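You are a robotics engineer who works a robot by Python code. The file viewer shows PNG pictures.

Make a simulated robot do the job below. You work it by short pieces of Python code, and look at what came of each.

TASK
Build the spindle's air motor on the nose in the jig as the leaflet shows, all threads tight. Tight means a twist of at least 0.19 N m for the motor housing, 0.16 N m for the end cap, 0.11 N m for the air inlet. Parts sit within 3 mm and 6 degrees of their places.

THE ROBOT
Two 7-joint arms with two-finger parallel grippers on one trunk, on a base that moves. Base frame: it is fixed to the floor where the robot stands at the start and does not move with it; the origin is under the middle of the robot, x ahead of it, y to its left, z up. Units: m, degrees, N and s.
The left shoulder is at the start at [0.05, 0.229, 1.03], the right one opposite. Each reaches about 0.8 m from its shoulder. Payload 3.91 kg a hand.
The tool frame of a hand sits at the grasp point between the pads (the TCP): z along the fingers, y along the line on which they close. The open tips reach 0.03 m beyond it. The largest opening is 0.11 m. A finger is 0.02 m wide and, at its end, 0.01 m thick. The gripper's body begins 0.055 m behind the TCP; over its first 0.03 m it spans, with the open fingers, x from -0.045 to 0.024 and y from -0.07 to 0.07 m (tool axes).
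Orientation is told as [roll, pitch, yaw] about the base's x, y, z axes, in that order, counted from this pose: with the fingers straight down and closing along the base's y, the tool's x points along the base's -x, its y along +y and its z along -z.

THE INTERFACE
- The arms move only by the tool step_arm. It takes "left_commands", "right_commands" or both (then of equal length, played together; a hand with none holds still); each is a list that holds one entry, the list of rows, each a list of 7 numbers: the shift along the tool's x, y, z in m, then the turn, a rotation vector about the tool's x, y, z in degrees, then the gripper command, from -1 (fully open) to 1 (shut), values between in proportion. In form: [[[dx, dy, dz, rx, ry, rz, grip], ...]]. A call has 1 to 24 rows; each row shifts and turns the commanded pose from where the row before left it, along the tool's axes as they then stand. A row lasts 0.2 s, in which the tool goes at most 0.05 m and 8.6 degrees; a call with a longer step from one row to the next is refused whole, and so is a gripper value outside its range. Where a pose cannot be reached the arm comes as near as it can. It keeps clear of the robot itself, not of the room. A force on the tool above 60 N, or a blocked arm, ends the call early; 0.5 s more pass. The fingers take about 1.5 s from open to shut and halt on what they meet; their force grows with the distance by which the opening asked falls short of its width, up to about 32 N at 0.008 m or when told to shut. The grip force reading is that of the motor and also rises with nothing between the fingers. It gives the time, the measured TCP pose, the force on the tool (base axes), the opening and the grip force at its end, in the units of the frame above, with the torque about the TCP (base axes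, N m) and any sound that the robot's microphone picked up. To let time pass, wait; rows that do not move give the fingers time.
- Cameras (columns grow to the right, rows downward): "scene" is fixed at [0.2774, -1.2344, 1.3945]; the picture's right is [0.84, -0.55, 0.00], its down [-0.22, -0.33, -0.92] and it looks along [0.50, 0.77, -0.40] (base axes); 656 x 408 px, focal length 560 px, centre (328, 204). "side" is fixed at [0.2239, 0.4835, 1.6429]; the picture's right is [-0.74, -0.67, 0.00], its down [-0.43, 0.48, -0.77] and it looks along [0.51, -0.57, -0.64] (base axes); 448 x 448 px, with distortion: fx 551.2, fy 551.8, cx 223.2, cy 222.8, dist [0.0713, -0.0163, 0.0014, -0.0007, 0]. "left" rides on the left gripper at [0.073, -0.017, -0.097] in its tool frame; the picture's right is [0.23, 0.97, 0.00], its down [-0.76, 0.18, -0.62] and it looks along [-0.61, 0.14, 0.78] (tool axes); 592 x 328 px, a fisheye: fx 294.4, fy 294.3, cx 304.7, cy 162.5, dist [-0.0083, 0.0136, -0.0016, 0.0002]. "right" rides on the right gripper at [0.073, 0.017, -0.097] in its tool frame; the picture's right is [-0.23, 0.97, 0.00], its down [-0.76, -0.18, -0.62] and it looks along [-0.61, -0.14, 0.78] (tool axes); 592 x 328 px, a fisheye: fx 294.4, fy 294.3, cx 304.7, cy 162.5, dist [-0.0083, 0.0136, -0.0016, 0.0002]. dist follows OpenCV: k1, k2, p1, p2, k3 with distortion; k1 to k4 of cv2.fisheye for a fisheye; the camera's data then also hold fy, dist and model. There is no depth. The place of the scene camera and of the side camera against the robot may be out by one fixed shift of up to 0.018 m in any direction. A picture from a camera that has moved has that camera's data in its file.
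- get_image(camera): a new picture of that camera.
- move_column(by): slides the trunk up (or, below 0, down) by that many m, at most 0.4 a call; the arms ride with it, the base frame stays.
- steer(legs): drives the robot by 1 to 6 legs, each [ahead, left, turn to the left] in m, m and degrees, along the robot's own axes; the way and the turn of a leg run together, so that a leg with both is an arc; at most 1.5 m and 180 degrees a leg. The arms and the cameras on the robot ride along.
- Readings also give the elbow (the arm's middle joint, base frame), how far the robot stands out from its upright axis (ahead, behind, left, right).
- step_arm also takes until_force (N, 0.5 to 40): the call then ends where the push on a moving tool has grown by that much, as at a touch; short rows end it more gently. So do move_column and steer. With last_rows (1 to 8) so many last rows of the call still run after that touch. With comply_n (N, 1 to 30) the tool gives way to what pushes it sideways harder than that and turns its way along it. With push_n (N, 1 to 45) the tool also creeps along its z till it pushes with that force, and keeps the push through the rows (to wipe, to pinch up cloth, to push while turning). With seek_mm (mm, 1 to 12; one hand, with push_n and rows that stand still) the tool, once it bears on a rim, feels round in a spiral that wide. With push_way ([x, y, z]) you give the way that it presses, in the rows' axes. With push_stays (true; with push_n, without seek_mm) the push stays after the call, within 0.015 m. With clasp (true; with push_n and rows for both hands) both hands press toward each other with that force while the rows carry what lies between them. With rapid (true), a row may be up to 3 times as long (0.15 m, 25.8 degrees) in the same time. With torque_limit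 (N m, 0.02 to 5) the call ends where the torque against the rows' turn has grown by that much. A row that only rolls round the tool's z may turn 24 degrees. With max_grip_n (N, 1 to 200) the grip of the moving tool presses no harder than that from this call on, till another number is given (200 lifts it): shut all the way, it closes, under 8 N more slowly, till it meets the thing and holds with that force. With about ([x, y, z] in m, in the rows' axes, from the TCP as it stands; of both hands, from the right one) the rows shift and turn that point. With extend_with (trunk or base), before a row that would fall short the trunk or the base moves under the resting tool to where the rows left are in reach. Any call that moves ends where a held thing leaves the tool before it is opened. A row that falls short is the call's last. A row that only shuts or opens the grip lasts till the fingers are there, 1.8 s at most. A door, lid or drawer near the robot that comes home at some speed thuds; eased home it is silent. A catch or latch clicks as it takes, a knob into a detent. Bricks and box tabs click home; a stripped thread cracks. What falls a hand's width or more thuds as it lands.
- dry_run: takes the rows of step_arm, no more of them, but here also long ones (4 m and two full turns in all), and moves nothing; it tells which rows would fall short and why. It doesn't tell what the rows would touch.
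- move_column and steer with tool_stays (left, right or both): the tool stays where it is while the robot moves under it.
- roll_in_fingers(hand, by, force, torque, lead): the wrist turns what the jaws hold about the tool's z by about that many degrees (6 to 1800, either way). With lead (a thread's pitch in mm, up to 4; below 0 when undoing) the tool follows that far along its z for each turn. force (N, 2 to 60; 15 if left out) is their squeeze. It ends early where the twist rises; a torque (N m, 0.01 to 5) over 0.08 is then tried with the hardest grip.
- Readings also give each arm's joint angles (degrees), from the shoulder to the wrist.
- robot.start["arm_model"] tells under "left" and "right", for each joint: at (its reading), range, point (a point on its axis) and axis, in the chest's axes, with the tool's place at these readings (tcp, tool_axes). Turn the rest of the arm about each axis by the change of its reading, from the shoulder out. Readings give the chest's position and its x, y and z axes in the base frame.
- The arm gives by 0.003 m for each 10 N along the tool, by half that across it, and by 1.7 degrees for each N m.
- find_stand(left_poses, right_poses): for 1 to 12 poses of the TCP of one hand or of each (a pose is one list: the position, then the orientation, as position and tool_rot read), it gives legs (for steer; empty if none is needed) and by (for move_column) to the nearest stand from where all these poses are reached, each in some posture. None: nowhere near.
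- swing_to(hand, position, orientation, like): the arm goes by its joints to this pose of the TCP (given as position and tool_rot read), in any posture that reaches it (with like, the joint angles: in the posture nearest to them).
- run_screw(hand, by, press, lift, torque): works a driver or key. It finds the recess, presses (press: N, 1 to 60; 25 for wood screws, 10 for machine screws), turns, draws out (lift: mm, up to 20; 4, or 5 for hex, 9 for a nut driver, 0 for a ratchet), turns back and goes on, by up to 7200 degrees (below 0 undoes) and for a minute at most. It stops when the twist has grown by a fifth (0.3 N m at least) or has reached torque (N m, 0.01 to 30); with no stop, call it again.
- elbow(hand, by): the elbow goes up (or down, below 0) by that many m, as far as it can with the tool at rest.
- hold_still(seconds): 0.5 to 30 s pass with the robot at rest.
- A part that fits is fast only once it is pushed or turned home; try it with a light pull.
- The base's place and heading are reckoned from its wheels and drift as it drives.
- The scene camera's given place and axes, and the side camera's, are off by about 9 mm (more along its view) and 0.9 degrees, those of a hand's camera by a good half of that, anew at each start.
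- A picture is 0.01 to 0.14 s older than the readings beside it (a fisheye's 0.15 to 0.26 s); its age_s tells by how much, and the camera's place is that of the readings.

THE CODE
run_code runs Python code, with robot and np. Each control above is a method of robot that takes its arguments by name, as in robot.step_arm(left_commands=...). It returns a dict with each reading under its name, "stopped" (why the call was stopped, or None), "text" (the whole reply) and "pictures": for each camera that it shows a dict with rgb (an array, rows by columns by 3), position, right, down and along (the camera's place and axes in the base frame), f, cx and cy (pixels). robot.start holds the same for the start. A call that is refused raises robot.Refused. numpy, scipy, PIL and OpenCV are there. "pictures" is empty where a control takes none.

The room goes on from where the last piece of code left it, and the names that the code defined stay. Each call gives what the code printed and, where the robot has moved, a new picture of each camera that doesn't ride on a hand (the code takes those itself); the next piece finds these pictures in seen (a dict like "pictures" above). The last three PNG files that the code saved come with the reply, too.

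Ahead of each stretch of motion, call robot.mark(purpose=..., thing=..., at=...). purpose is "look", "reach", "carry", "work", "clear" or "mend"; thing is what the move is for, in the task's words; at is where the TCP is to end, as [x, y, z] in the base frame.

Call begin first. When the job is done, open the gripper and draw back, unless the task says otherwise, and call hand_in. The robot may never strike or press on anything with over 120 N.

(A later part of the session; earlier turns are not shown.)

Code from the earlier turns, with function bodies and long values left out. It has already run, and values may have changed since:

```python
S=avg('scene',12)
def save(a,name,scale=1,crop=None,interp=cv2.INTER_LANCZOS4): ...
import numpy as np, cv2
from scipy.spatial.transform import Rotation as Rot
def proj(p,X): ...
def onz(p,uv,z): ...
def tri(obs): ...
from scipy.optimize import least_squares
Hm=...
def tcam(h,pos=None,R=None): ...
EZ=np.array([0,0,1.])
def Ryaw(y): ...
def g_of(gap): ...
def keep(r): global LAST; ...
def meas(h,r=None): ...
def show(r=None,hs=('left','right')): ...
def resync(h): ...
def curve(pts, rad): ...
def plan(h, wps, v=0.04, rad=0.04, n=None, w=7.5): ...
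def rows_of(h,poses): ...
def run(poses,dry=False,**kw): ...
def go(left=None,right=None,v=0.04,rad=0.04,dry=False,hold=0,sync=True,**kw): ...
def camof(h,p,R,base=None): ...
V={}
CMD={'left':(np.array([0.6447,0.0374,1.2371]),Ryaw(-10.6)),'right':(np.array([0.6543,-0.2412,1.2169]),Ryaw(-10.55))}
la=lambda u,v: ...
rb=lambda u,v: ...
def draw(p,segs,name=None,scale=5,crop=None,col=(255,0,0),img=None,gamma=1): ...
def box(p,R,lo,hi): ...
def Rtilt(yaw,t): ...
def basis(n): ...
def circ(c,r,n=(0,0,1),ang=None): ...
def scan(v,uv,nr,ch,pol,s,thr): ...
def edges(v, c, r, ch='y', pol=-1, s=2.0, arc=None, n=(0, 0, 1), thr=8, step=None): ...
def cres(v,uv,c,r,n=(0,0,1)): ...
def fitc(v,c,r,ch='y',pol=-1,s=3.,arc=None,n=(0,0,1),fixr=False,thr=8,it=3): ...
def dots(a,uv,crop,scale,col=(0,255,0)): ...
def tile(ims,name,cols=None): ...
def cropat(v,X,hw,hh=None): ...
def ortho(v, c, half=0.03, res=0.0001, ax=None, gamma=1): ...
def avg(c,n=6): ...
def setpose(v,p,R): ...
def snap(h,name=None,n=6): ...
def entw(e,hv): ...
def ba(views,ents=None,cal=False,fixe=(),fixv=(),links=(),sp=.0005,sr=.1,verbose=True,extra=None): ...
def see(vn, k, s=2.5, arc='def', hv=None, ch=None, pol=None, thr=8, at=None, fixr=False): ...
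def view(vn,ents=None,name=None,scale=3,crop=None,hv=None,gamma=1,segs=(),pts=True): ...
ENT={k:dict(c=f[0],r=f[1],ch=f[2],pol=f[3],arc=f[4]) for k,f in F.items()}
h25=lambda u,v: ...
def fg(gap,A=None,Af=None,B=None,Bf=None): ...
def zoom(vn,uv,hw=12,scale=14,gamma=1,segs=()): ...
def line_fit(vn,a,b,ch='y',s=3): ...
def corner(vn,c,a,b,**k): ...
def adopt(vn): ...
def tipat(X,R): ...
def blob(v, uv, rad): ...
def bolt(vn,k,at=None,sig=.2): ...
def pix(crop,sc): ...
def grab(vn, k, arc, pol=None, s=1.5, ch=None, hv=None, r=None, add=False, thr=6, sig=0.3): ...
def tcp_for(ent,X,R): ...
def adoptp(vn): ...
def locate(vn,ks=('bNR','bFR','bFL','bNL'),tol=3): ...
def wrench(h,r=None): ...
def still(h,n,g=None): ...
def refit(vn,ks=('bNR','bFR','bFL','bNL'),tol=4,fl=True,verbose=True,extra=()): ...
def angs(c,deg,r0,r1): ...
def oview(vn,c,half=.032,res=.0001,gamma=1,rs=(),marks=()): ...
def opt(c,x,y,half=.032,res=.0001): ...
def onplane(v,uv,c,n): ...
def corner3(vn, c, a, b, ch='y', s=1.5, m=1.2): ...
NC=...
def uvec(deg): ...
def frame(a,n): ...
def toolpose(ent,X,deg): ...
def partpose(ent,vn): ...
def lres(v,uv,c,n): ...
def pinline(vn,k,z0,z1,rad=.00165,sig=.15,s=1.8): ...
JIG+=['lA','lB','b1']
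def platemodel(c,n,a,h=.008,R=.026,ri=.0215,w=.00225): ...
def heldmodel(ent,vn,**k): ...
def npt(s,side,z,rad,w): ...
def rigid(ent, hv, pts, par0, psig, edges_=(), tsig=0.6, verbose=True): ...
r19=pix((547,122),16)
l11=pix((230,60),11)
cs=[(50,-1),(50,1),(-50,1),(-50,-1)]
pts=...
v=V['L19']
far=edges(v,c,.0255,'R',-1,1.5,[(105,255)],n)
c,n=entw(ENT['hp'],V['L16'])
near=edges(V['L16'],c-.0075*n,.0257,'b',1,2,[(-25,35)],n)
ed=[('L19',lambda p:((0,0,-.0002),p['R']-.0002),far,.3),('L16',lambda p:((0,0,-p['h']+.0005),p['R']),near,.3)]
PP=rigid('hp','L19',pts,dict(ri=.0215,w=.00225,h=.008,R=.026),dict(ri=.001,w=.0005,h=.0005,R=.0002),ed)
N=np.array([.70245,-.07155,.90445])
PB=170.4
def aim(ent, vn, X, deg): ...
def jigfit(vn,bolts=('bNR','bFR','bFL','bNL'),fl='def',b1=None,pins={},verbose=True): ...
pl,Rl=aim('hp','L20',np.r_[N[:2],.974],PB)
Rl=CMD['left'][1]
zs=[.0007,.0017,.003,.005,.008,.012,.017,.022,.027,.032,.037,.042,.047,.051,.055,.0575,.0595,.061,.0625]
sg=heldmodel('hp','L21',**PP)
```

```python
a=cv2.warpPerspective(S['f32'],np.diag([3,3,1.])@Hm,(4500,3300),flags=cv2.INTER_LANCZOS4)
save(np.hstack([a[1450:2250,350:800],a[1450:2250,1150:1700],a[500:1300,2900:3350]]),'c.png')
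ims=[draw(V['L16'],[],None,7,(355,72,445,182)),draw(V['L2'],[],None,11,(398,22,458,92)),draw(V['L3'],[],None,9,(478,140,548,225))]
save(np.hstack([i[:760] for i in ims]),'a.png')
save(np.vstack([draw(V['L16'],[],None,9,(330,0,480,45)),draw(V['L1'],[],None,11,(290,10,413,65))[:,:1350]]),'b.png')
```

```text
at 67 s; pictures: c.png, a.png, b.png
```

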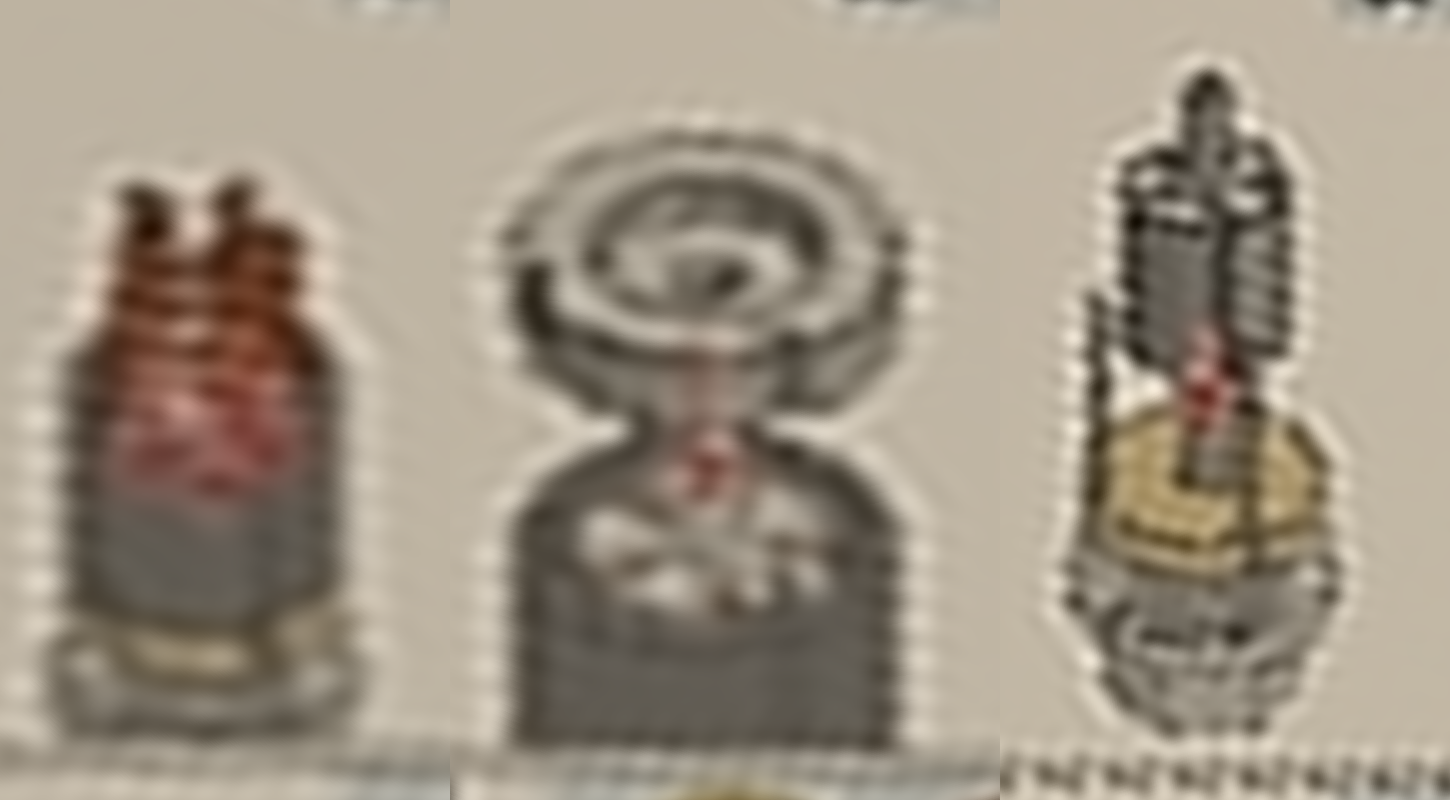

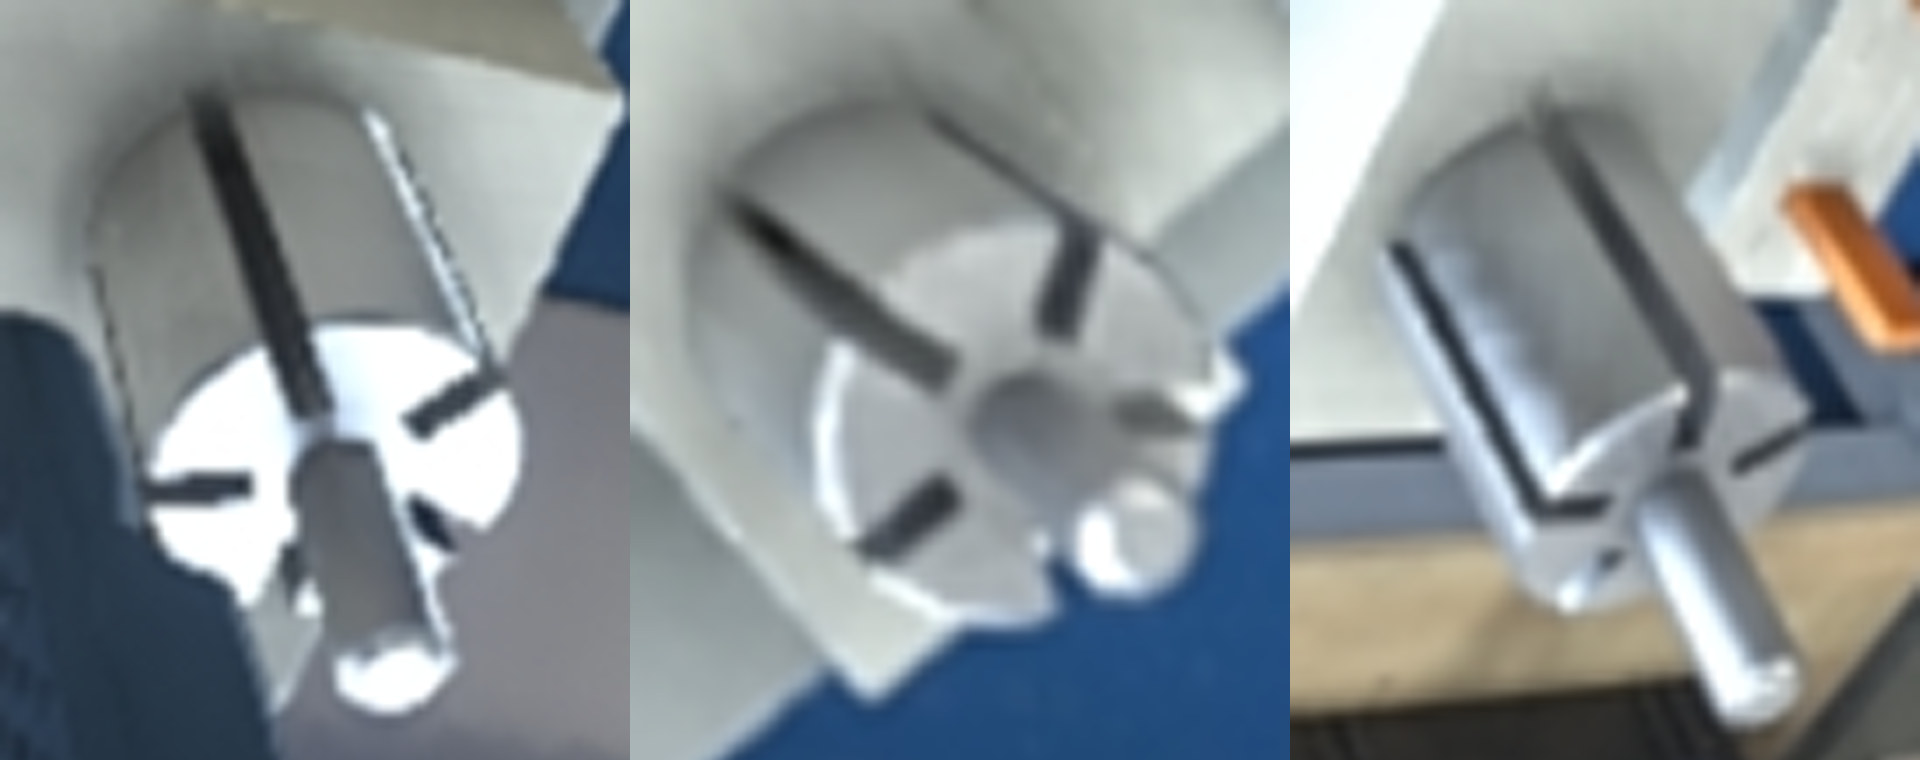

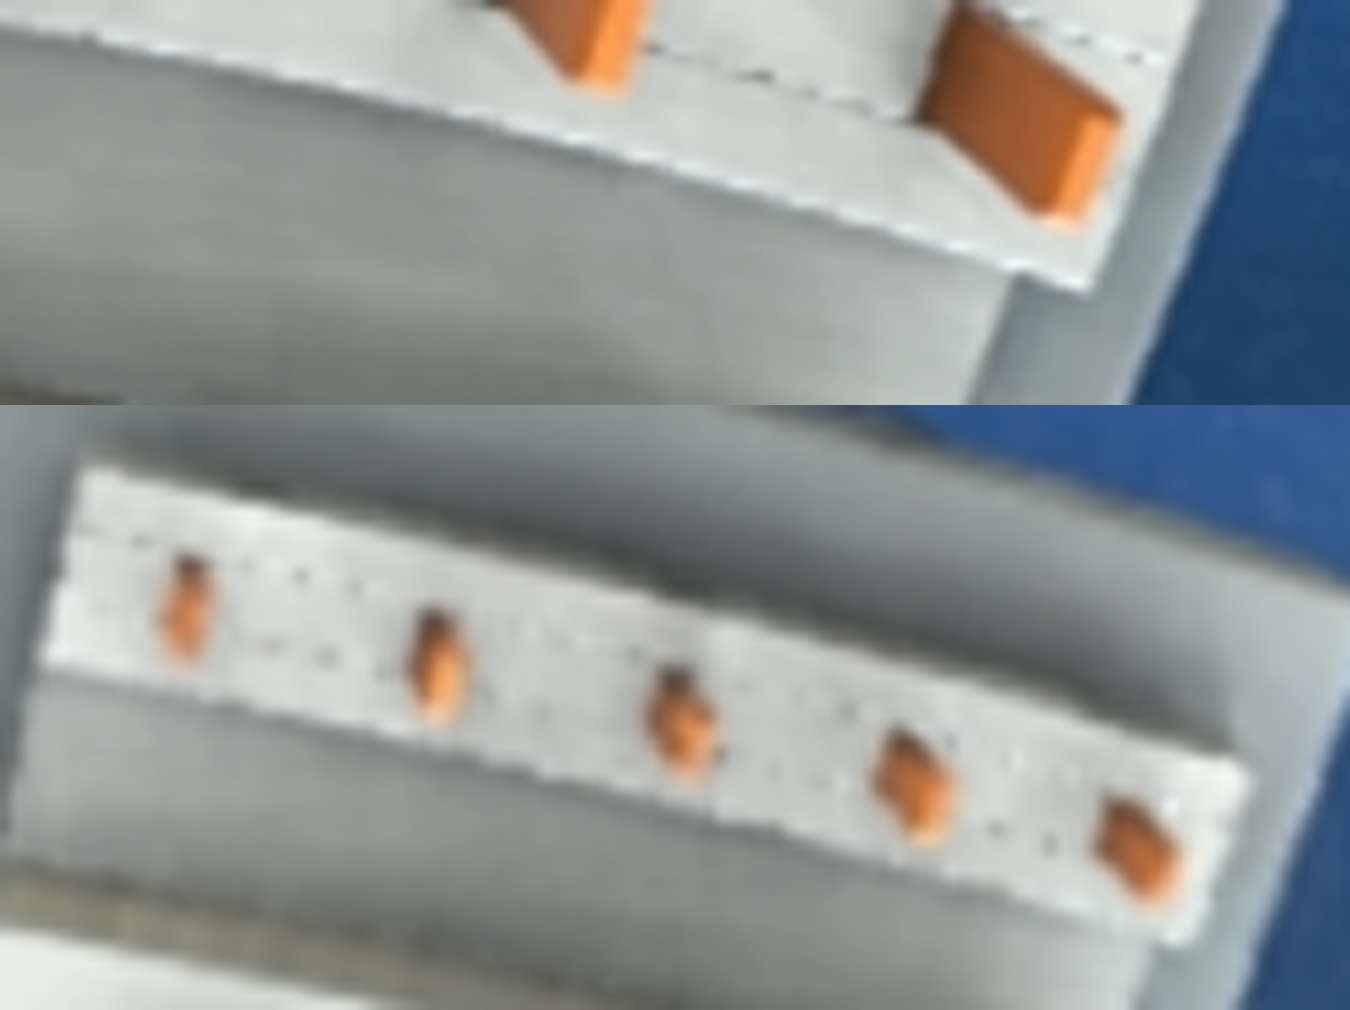

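```python
a16=pix((355,72),7); a2=lambda u,v:pix((398,22),11)(u-630,v); a3=lambda u,v:pix((478,140),9)(u-1290,v)
sl={'s0':[('L16',a16(315,416)),('L2',a2(950,377)),('L3',a3(1686,449))],'s1':[('L16',a16(413,426)),('L2',a2(1056,338)),('L3',a3(1735,469))],'s4':[('L16',a16(251,484)),('L2',a2(952,488)),('L3',a3(1607,502))],'top':[('L16',a16(396,672)),('L2',a2(1137,537)),('L3',a3(1757,693))]}
Q={}
for k,o in sl.items(): Q[k],e=tri([(V[n],uv) for n,uv in o]); print(k,Q[k],e)
zt=np.mean([Q[k][2] for k in('s0','s1','s4')])
def f(x): return np.concatenate([x[:2]+x[2]*uvec(x[3]+d)[:2]-Q[k][:2] for k,d in(('s0',0),('s1',-72),('s4',72))])
s=least_squares(f,[*Q['top'][:2],.008,190]); print(s.x,s.fun)
RC=np.r_[s.x[:2],zt]; RA=s.x[3]
def rotormodel(c,n,a,R=.0182,ri=.008,w=.0018,h=.040,hs=.024,rs=.005,low=0):
    Fm=frame(a,n); out=[circ(np.zeros(3),R),circ([0,0,-h],R),circ([0,0,hs],rs),circ([0,0,0],rs)]
    if low: out.append(circ([0,0,-h-low],rs))
    for s in range(0,360,72):
        e,t=uvec(s),uvec(s+90); out.append(np.array([e*R+t*w,e*ri+t*w,e*ri-t*w,e*R-t*w]))
    return [o@Fm.T+c for o in out]
sg=rotormodel(RC,EZ,uvec(RA),ri=s.x[2],hs=Q['top'][2]-zt)
ims=[draw(V['L16'],sg,None,7,(355,72,445,182)),draw(V['L2'],sg,None,11,(398,22,458,92)),draw(V['L3'],sg,None,9,(478,140,548,225))]
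save(np.hstack([i[:760] for i in ims]),'a.png')
```

```text
s0 [0.7624 0.1575 0.9255] [array([-3.5,  2. ]), array([ 4. , -0.3]), array([-1.8, -1.1])]
s1 [0.7558 0.1617 0.9295] [array([-7.9, -3.3]), array([3.7, 2.1]), array([-1.3,  1.9])]
s4 [0.771  0.1581 0.9279] [array([5.1, 4.8]), array([-0.7, -2.1]), array([ 0.5, -2.9])]
top [0.7646 0.161  0.9538] [array([-0.6, -0. ]), array([0.6, 0.7]), array([ 0.1, -0.5])]
[  0.764    0.163    0.0075 256.0867] [-0.0002 -0.0018  0.0007  0.0008 -0.0006  0.0009]
at 67 s; pictures: a.png
```

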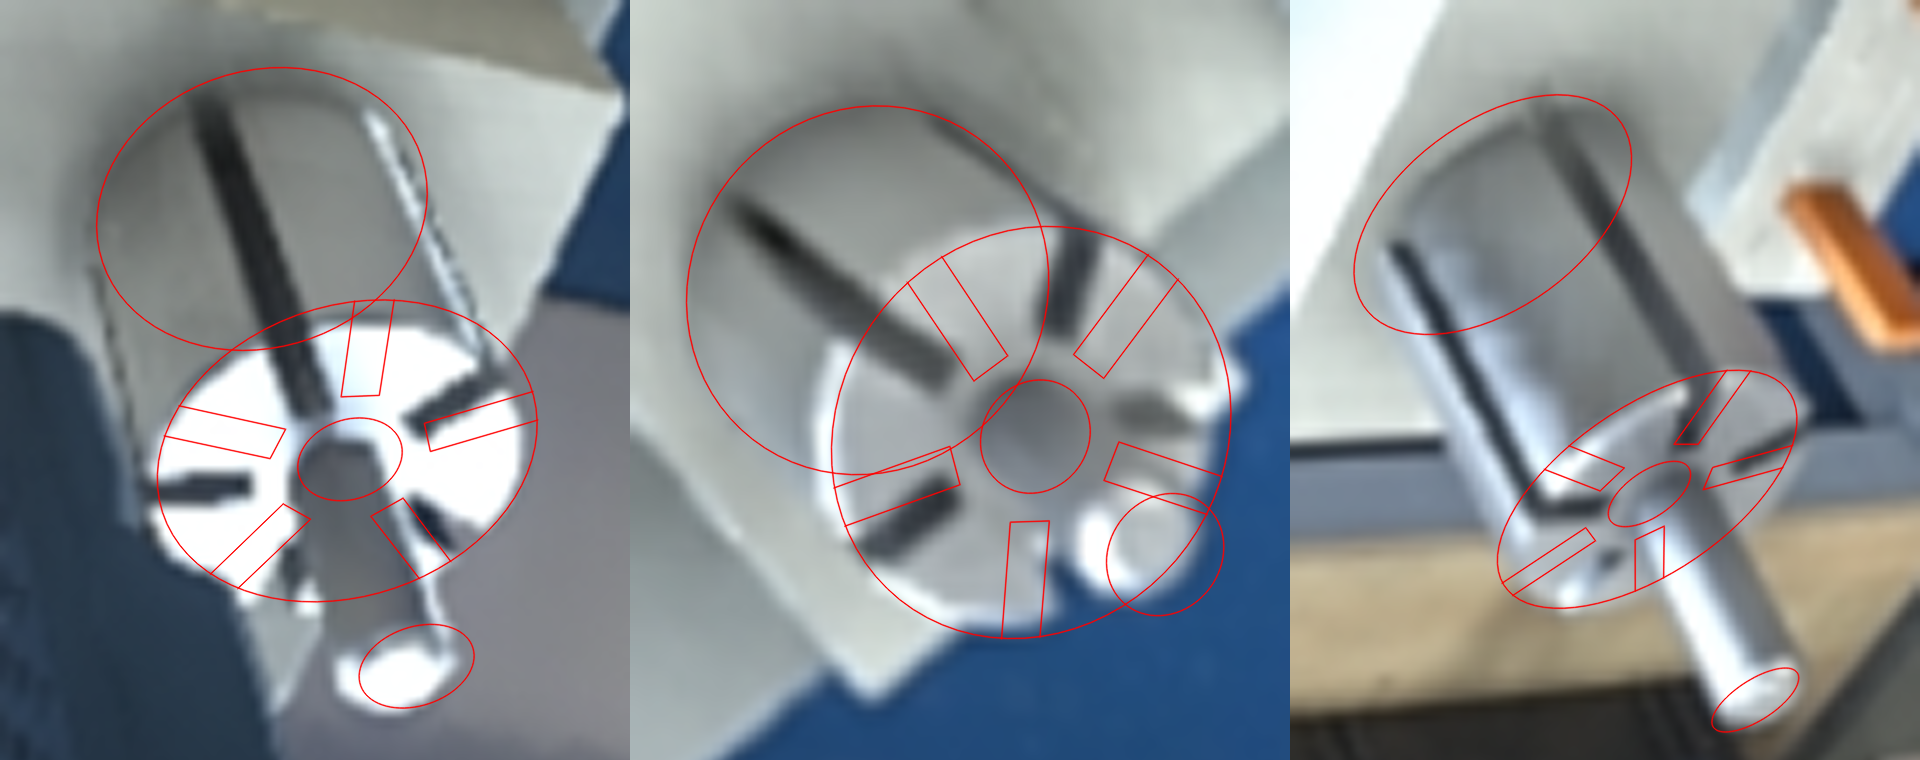

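```python
def fitslots(obs,c0,ri=.0078,fix=(),extra=None):
    # obs: (view, uv of a slot's inner end); gives centre, turn, inner radius
    an=[]
    for n,uv in obs: d=onz(V[n],uv,c0[2])-c0; an.append(np.degrees(np.arctan2(d[1],d[0])))
    a0=np.degrees(np.angle(np.sum(np.exp(1j*np.radians(np.array(an)*5)))))/5; ks=np.round((np.array(an)-a0)/72)
    x0=np.r_[c0*1e3,a0,ri*1e3]
    def f(x): return np.concatenate([proj(V[n],(x[:3]+x[4]*uvec(x[3]+72*k))*1e-3)-uv for (n,uv),k in zip(obs,ks)]+[[(x[i]-x0[i])*20 for i in fix]]+([extra(x)] if extra else []))
    s=least_squares(f,x0); print(np.round(s.x,2),np.round(s.fun,1)); return s.x[:3]*1e-3,s.x[3],s.x[4]*1e-3
ob=[o for k in('s0','s1','s4') for o in sl[k]]+[('L16',a16(413,500)),('L2',a2(1115,410))]
RC,RA,ri=fitslots(ob,np.array([.7646,.161,.927]))
sg=rotormodel(RC,EZ,uvec(RA),R=.018,ri=ri,hs=Q['top'][2]-RC[2])
ims=[draw(V['L16'],sg,None,7,(355,72,445,182)),draw(V['L2'],sg,None,11,(398,22,458,92)),draw(V['L3'],sg,None,9,(478,140,548,225))]
save(np.hstack([i[:760] for i in ims]),'a.png')
```

```text
[764.46 161.71 928.2   -8.86   7.83] [-0.2 -1.2  0.2  1.1  3.4  0.8 -1.1 -0.7 -0.6  0.7 -2.1 -1.4  0.5 -1.   0.3  0.5 -0.4  4.2 -1.9 -0.5 -0.5  1.2]
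at 67 s; pictures: a.png
```

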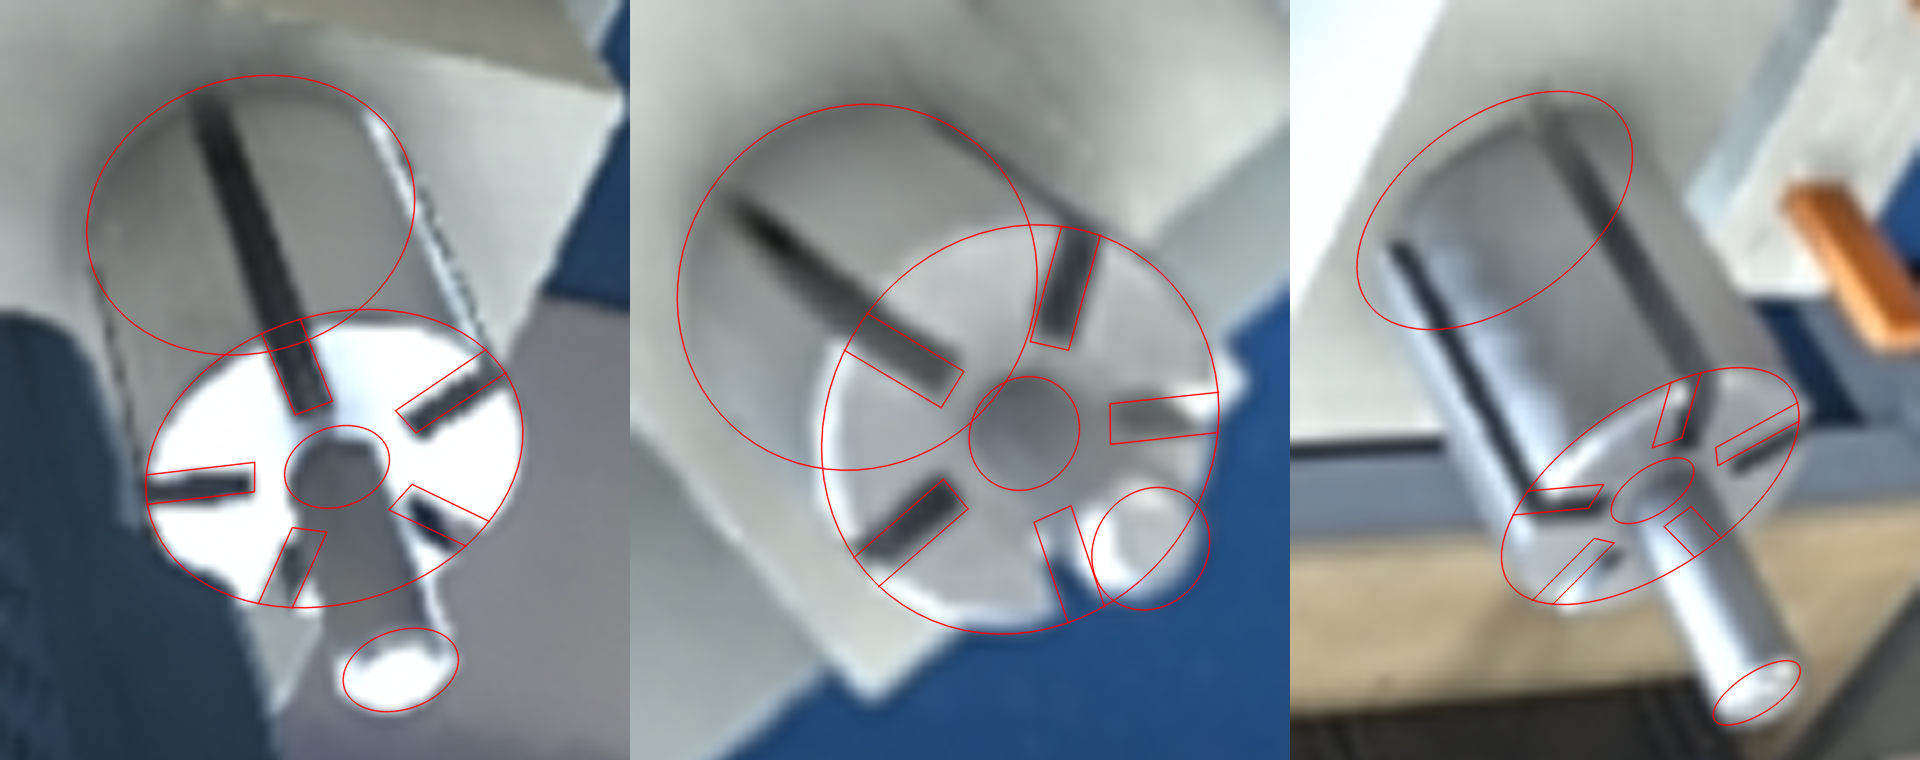

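```python
v=V['L21']; CMD['left']=(v['tp']-[0,0,.0008],v['tR'].copy()); p,R=CMD['left']
robot.mark(purpose="clear",thing="front plate",at=list(map(float,p+[0,0,.07])))
p1=p+[0,.0005,.0006]
r=run({'left':[(p1,R,1.0)]*2+[(p1,R,g_of(.060))]*3}); show(hs=['left'])
RC=np.array([.7644,.1613,.930])
robot.mark(purpose="reach",thing="rotor",at=[.7644,.1613,.948])
r=go(left=[(p1+[0,0,.095],None,None),(RC+[0,-.01,.095],-10.2,.05),(RC+[0,0,.05],None,None)],rad=.025,hold=1); show(hs=['left'])
snap('left','L22'); snap('right','R22')
sg=rotormodel(RC,EZ,uvec(RA),R=.018,ri=ri,hs=.024)
save(draw(V['L22'],sg,None,2.5),'l.png'); save(draw(V['R22'],[],None,8,(440,50,592,180)),'r.png'); save(draw(V['L22'],[],None,10,(245,50,345,150)),'a.png')
```

```text
t 68.6 stopped: None {"left joints allow a turn about the tool's z of": [240.0, -120.0]}
  left [ 0.6978 -0.0698  0.9396] [-0.4, -6.9, -21.2] err mm [-0.9  0.2  1. ] deg [ 0.03 -0.03 -0.02] F [0.2, -0.2, 0.3] T [0.04, 0.01, -0.02] gap 0.0604 0.1 q [ 107   21 -108  110   94  -72   77] {'left_mean force': [-0.34, -0.14, -0.35]}
t 71.3 stopped: None {"left joints allow a turn about the tool's z of": [220.0, -120.0]}
  left [0.7635 0.1611 0.9821] [-0.3, -0.2, -10.6] err mm [-0.9 -0.2  2.1] deg [-0.33 -0.14 -0.4 ] F [0.1, 0.2, 0.3] T [0.0, 0.01, 0.0] gap 0.0495 0.1 q [ 111   60 -108  111  100  -86   50] {}
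at 71 s; pictures: scene, side, l.png, r.png, a.png
```

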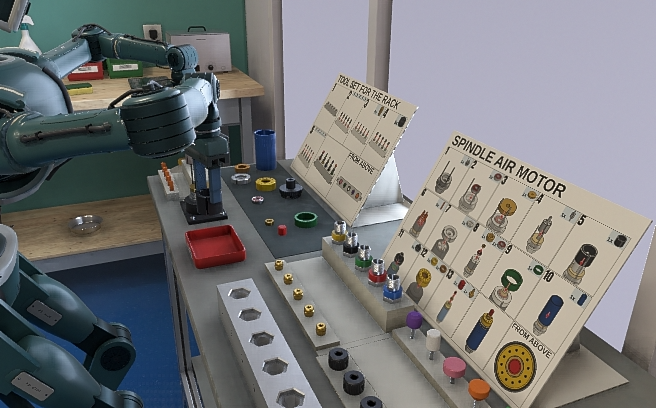

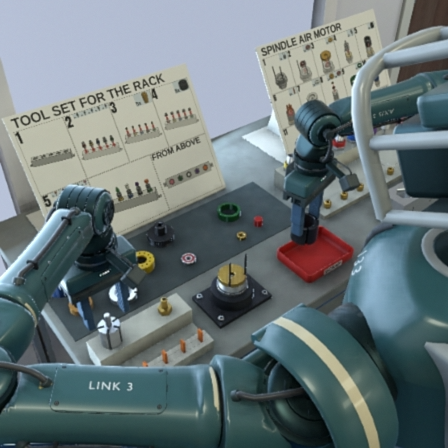

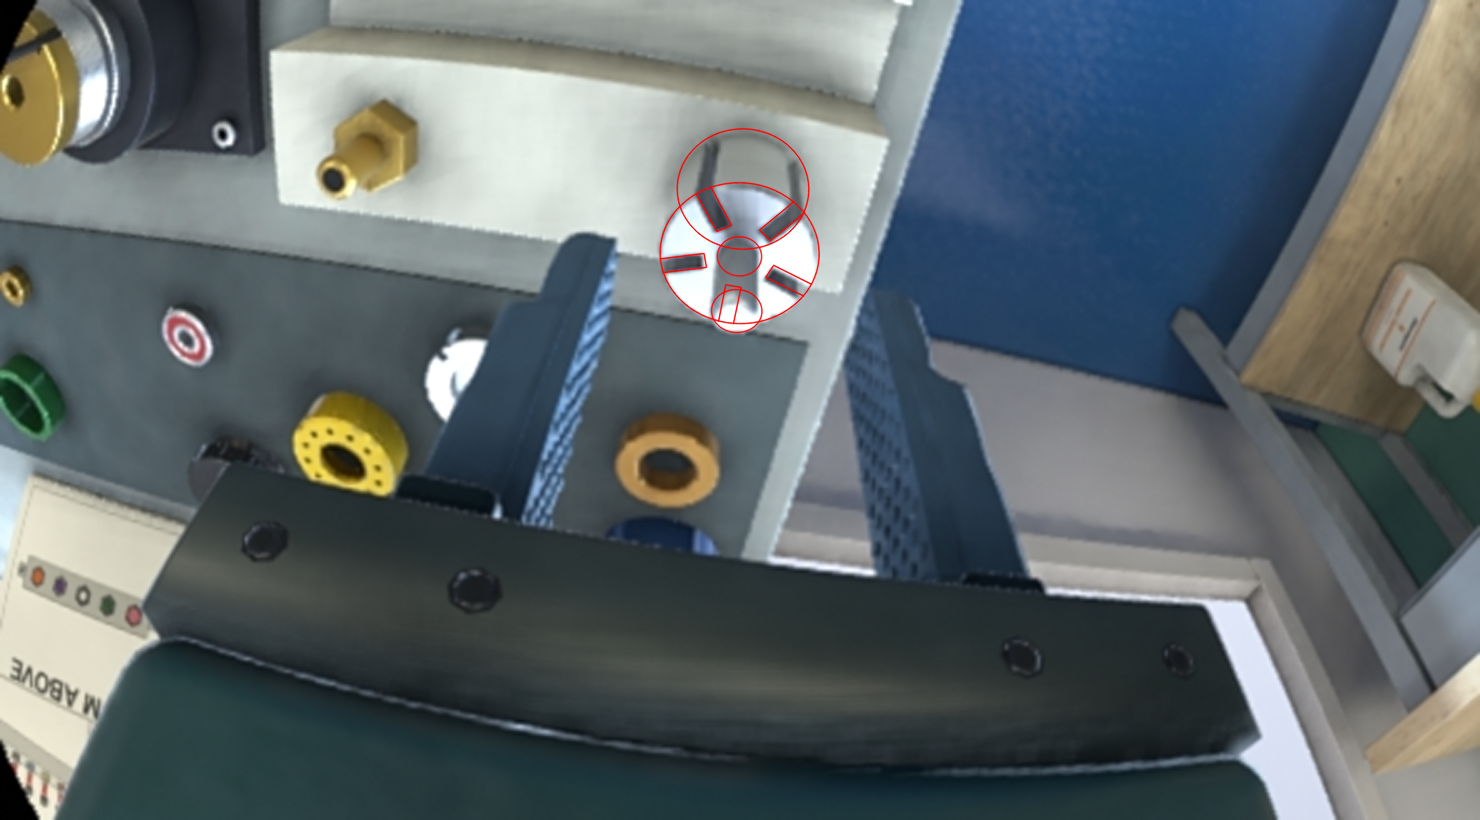

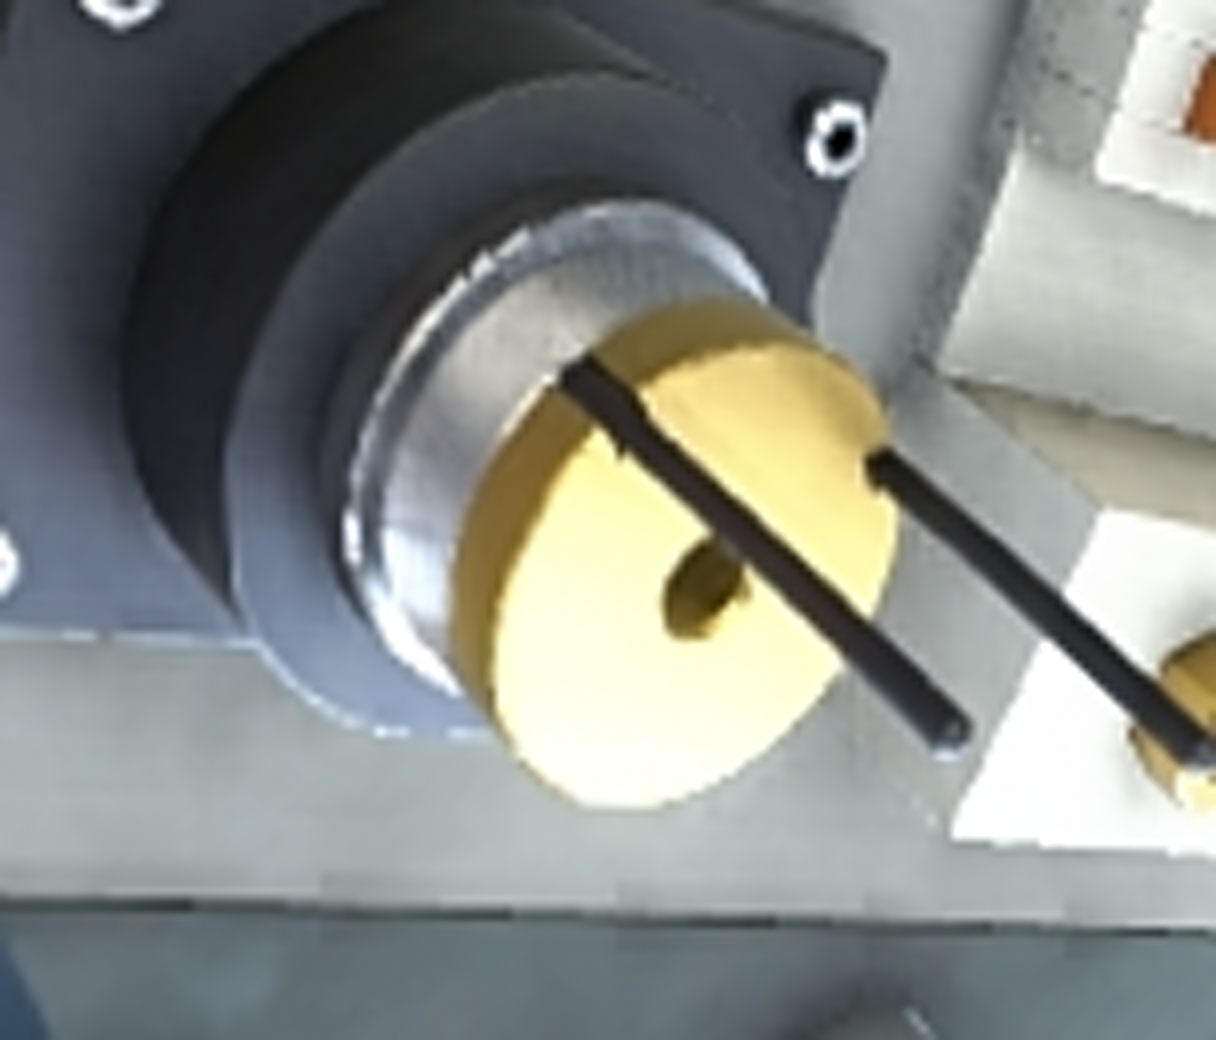

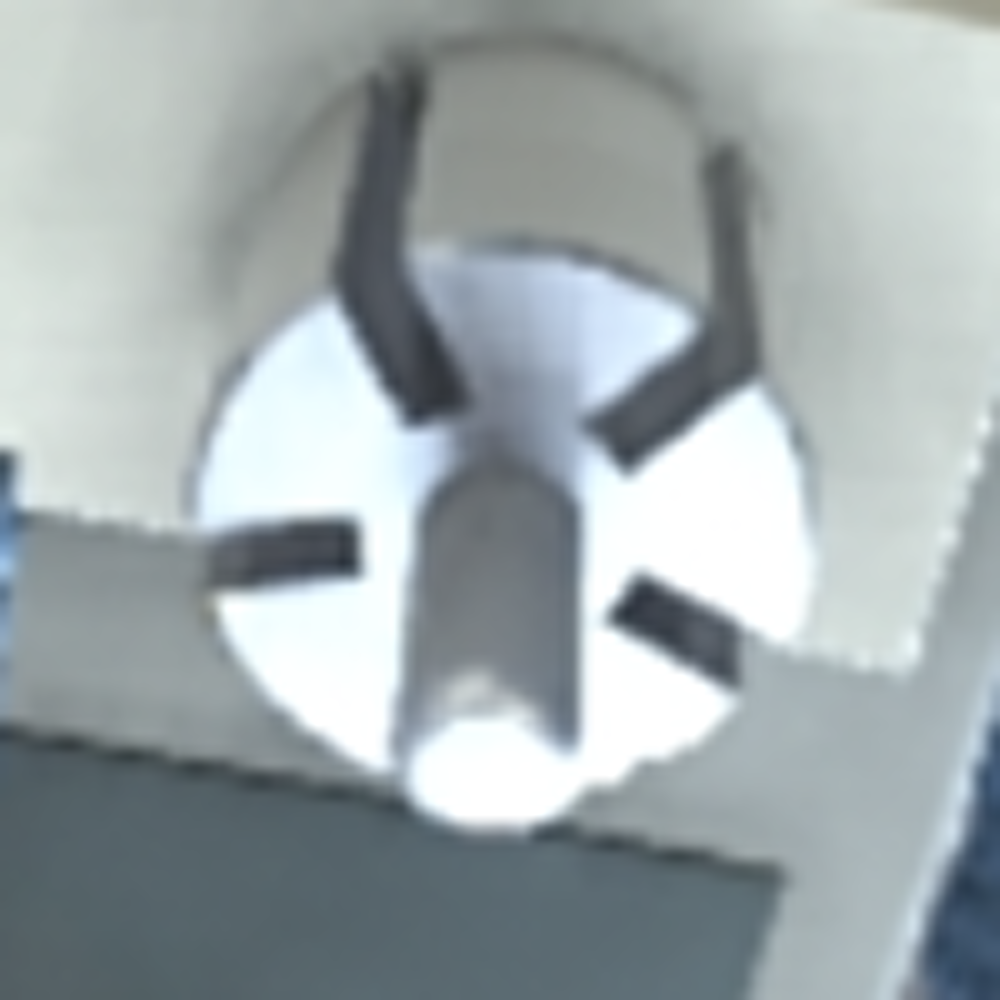

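```python
a22=pix((245,50),10)
ob=[('L22',a22(*q)) for q in((440,417),(604,450),(627,598),(360,547))]+[o for k in('s0','s1','s4') for o in sl[k] if o[0]!='L3']
RC,RA,ri=fitslots(ob,RC)
v=V['L22']; CMD['left']=(v['tp']-[0,0,.0008],Rot.from_rotvec([-.2,-.1,-.2],degrees=True).as_matrix()@CMD['left'][1])
tg=np.r_[RC[:2],.947]; R=Ryaw(-10.2)
ps=plan('left',[(tg+[0,0,.015],R,None),(tg,None,None)],v=.014,rad=.01); ps+=[(tg,R,1.0)]*6
r=run({'left':ps},max_grip_n=22); show(hs=['left'])
snap('left','L23'); save(draw(V['L23'],rotormodel(RC,EZ,uvec(RA),R=.018,ri=ri,hs=.024),None,8,(230,60,360,200)),'l.png')
```

```text
[764.52 160.98 929.98 -11.11   8.13] [ 0.3 -0.9  0.8 -0.7 -0.3 -0.5 -0.1 -0.8 -0.4  0.2  0.2  0.9 -0.9  1.2 -0.   0.6 -0.6  0.5 -0.   0.8]
t 74.3 stopped: None {"left joints allow a turn about the tool's z of": [220.0, -120.0]}
  left [0.7656 0.1607 0.9468] [0.1, 0.2, -9.9] err mm [ 1.1 -0.3 -0.2] deg [0.13 0.18 0.3 ] F [-0.1, 1.4, 0.1] T [-0.04, 0.04, 0.0] gap 0.035 19.0 q [ 110   58 -112  111   98  -82   51] {'left_mean force': [-0.21, 0.36, 0.31]}
at 74 s; pictures: scene, side, l.png
```

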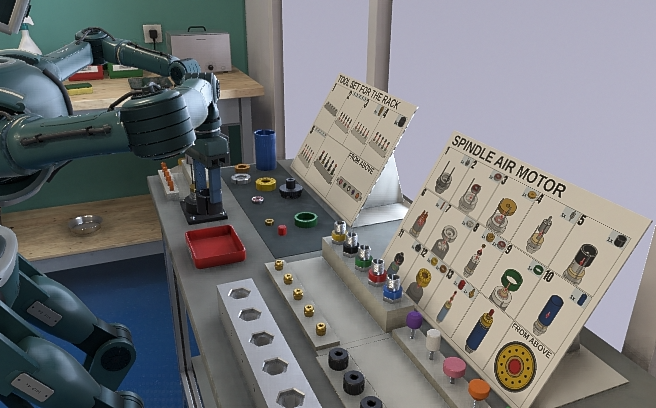

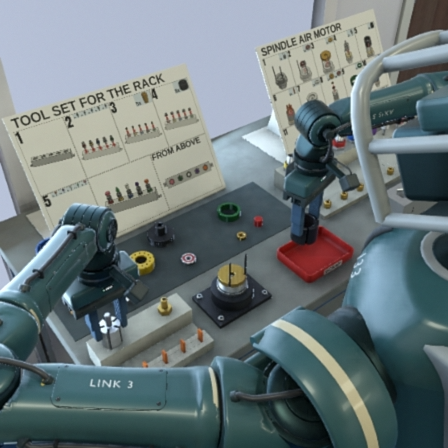

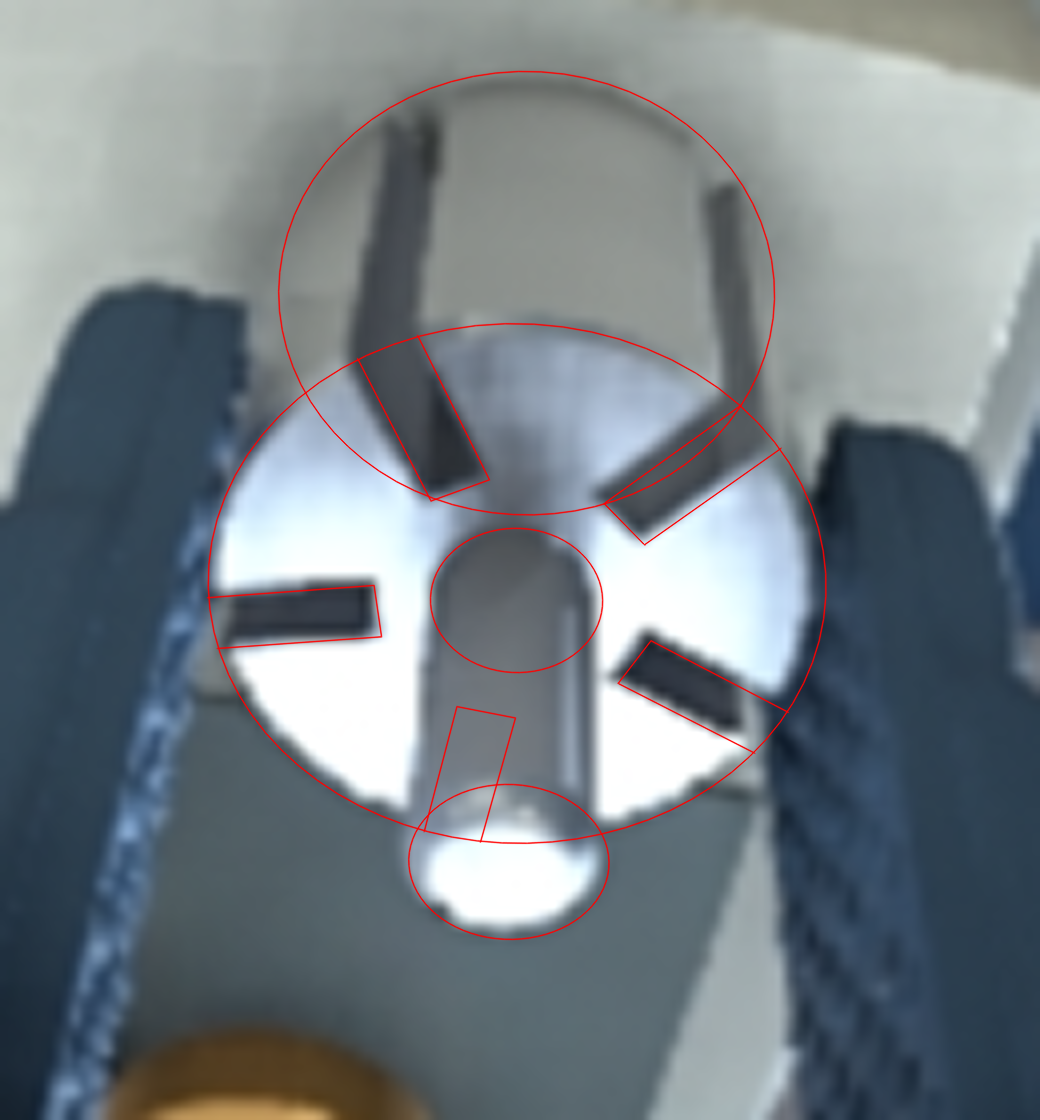

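```python
p,R=CMD['left']
robot.mark(purpose="carry",thing="rotor",at=[float(N[0]),float(N[1]),.9715])
a=[(p+[0,0,z],R,1.0) for z in(.004,.012,.024,.038)]
CMDs=CMD['left']; CMD['left']=(a[-1][0],R); b=plan('left',[(p+[0,0,.088],None,None),(np.r_[N[:2],1.035],None,None),(np.r_[N[:2],1.027],None,None)],v=.03,rad=.03); CMD['left']=CMDs
r=run({'left':a+b+[b[-1]]*2}); show(hs=['left'])
snap('left','L24'); snap('right','R24')
save(V['L24']['rgb'],'l.png',6,(190,0,410,200)); save(draw(V['R24'],[],None,8,(440,50,592,195)),'r.png')
```

```text
t 77.8 stopped: None {"left joints allow a turn about the tool's z of": [250.0, -130.0]}
  left [ 0.7033 -0.0727  1.0262] [0.2, 0.1, -9.8] err mm [ 0.9 -1.1 -0.8] deg [0.21 0.06 0.4 ] F [-0.2, -0.2, -1.9] T [-0.05, -0.02, 0.01] gap 0.035 18.8 q [ 114   20 -101  101  111  -83   78] {'left_mean force': [0.19, -0.14, -3.15]}
at 78 s; pictures: scene, side, l.png, r.png
```

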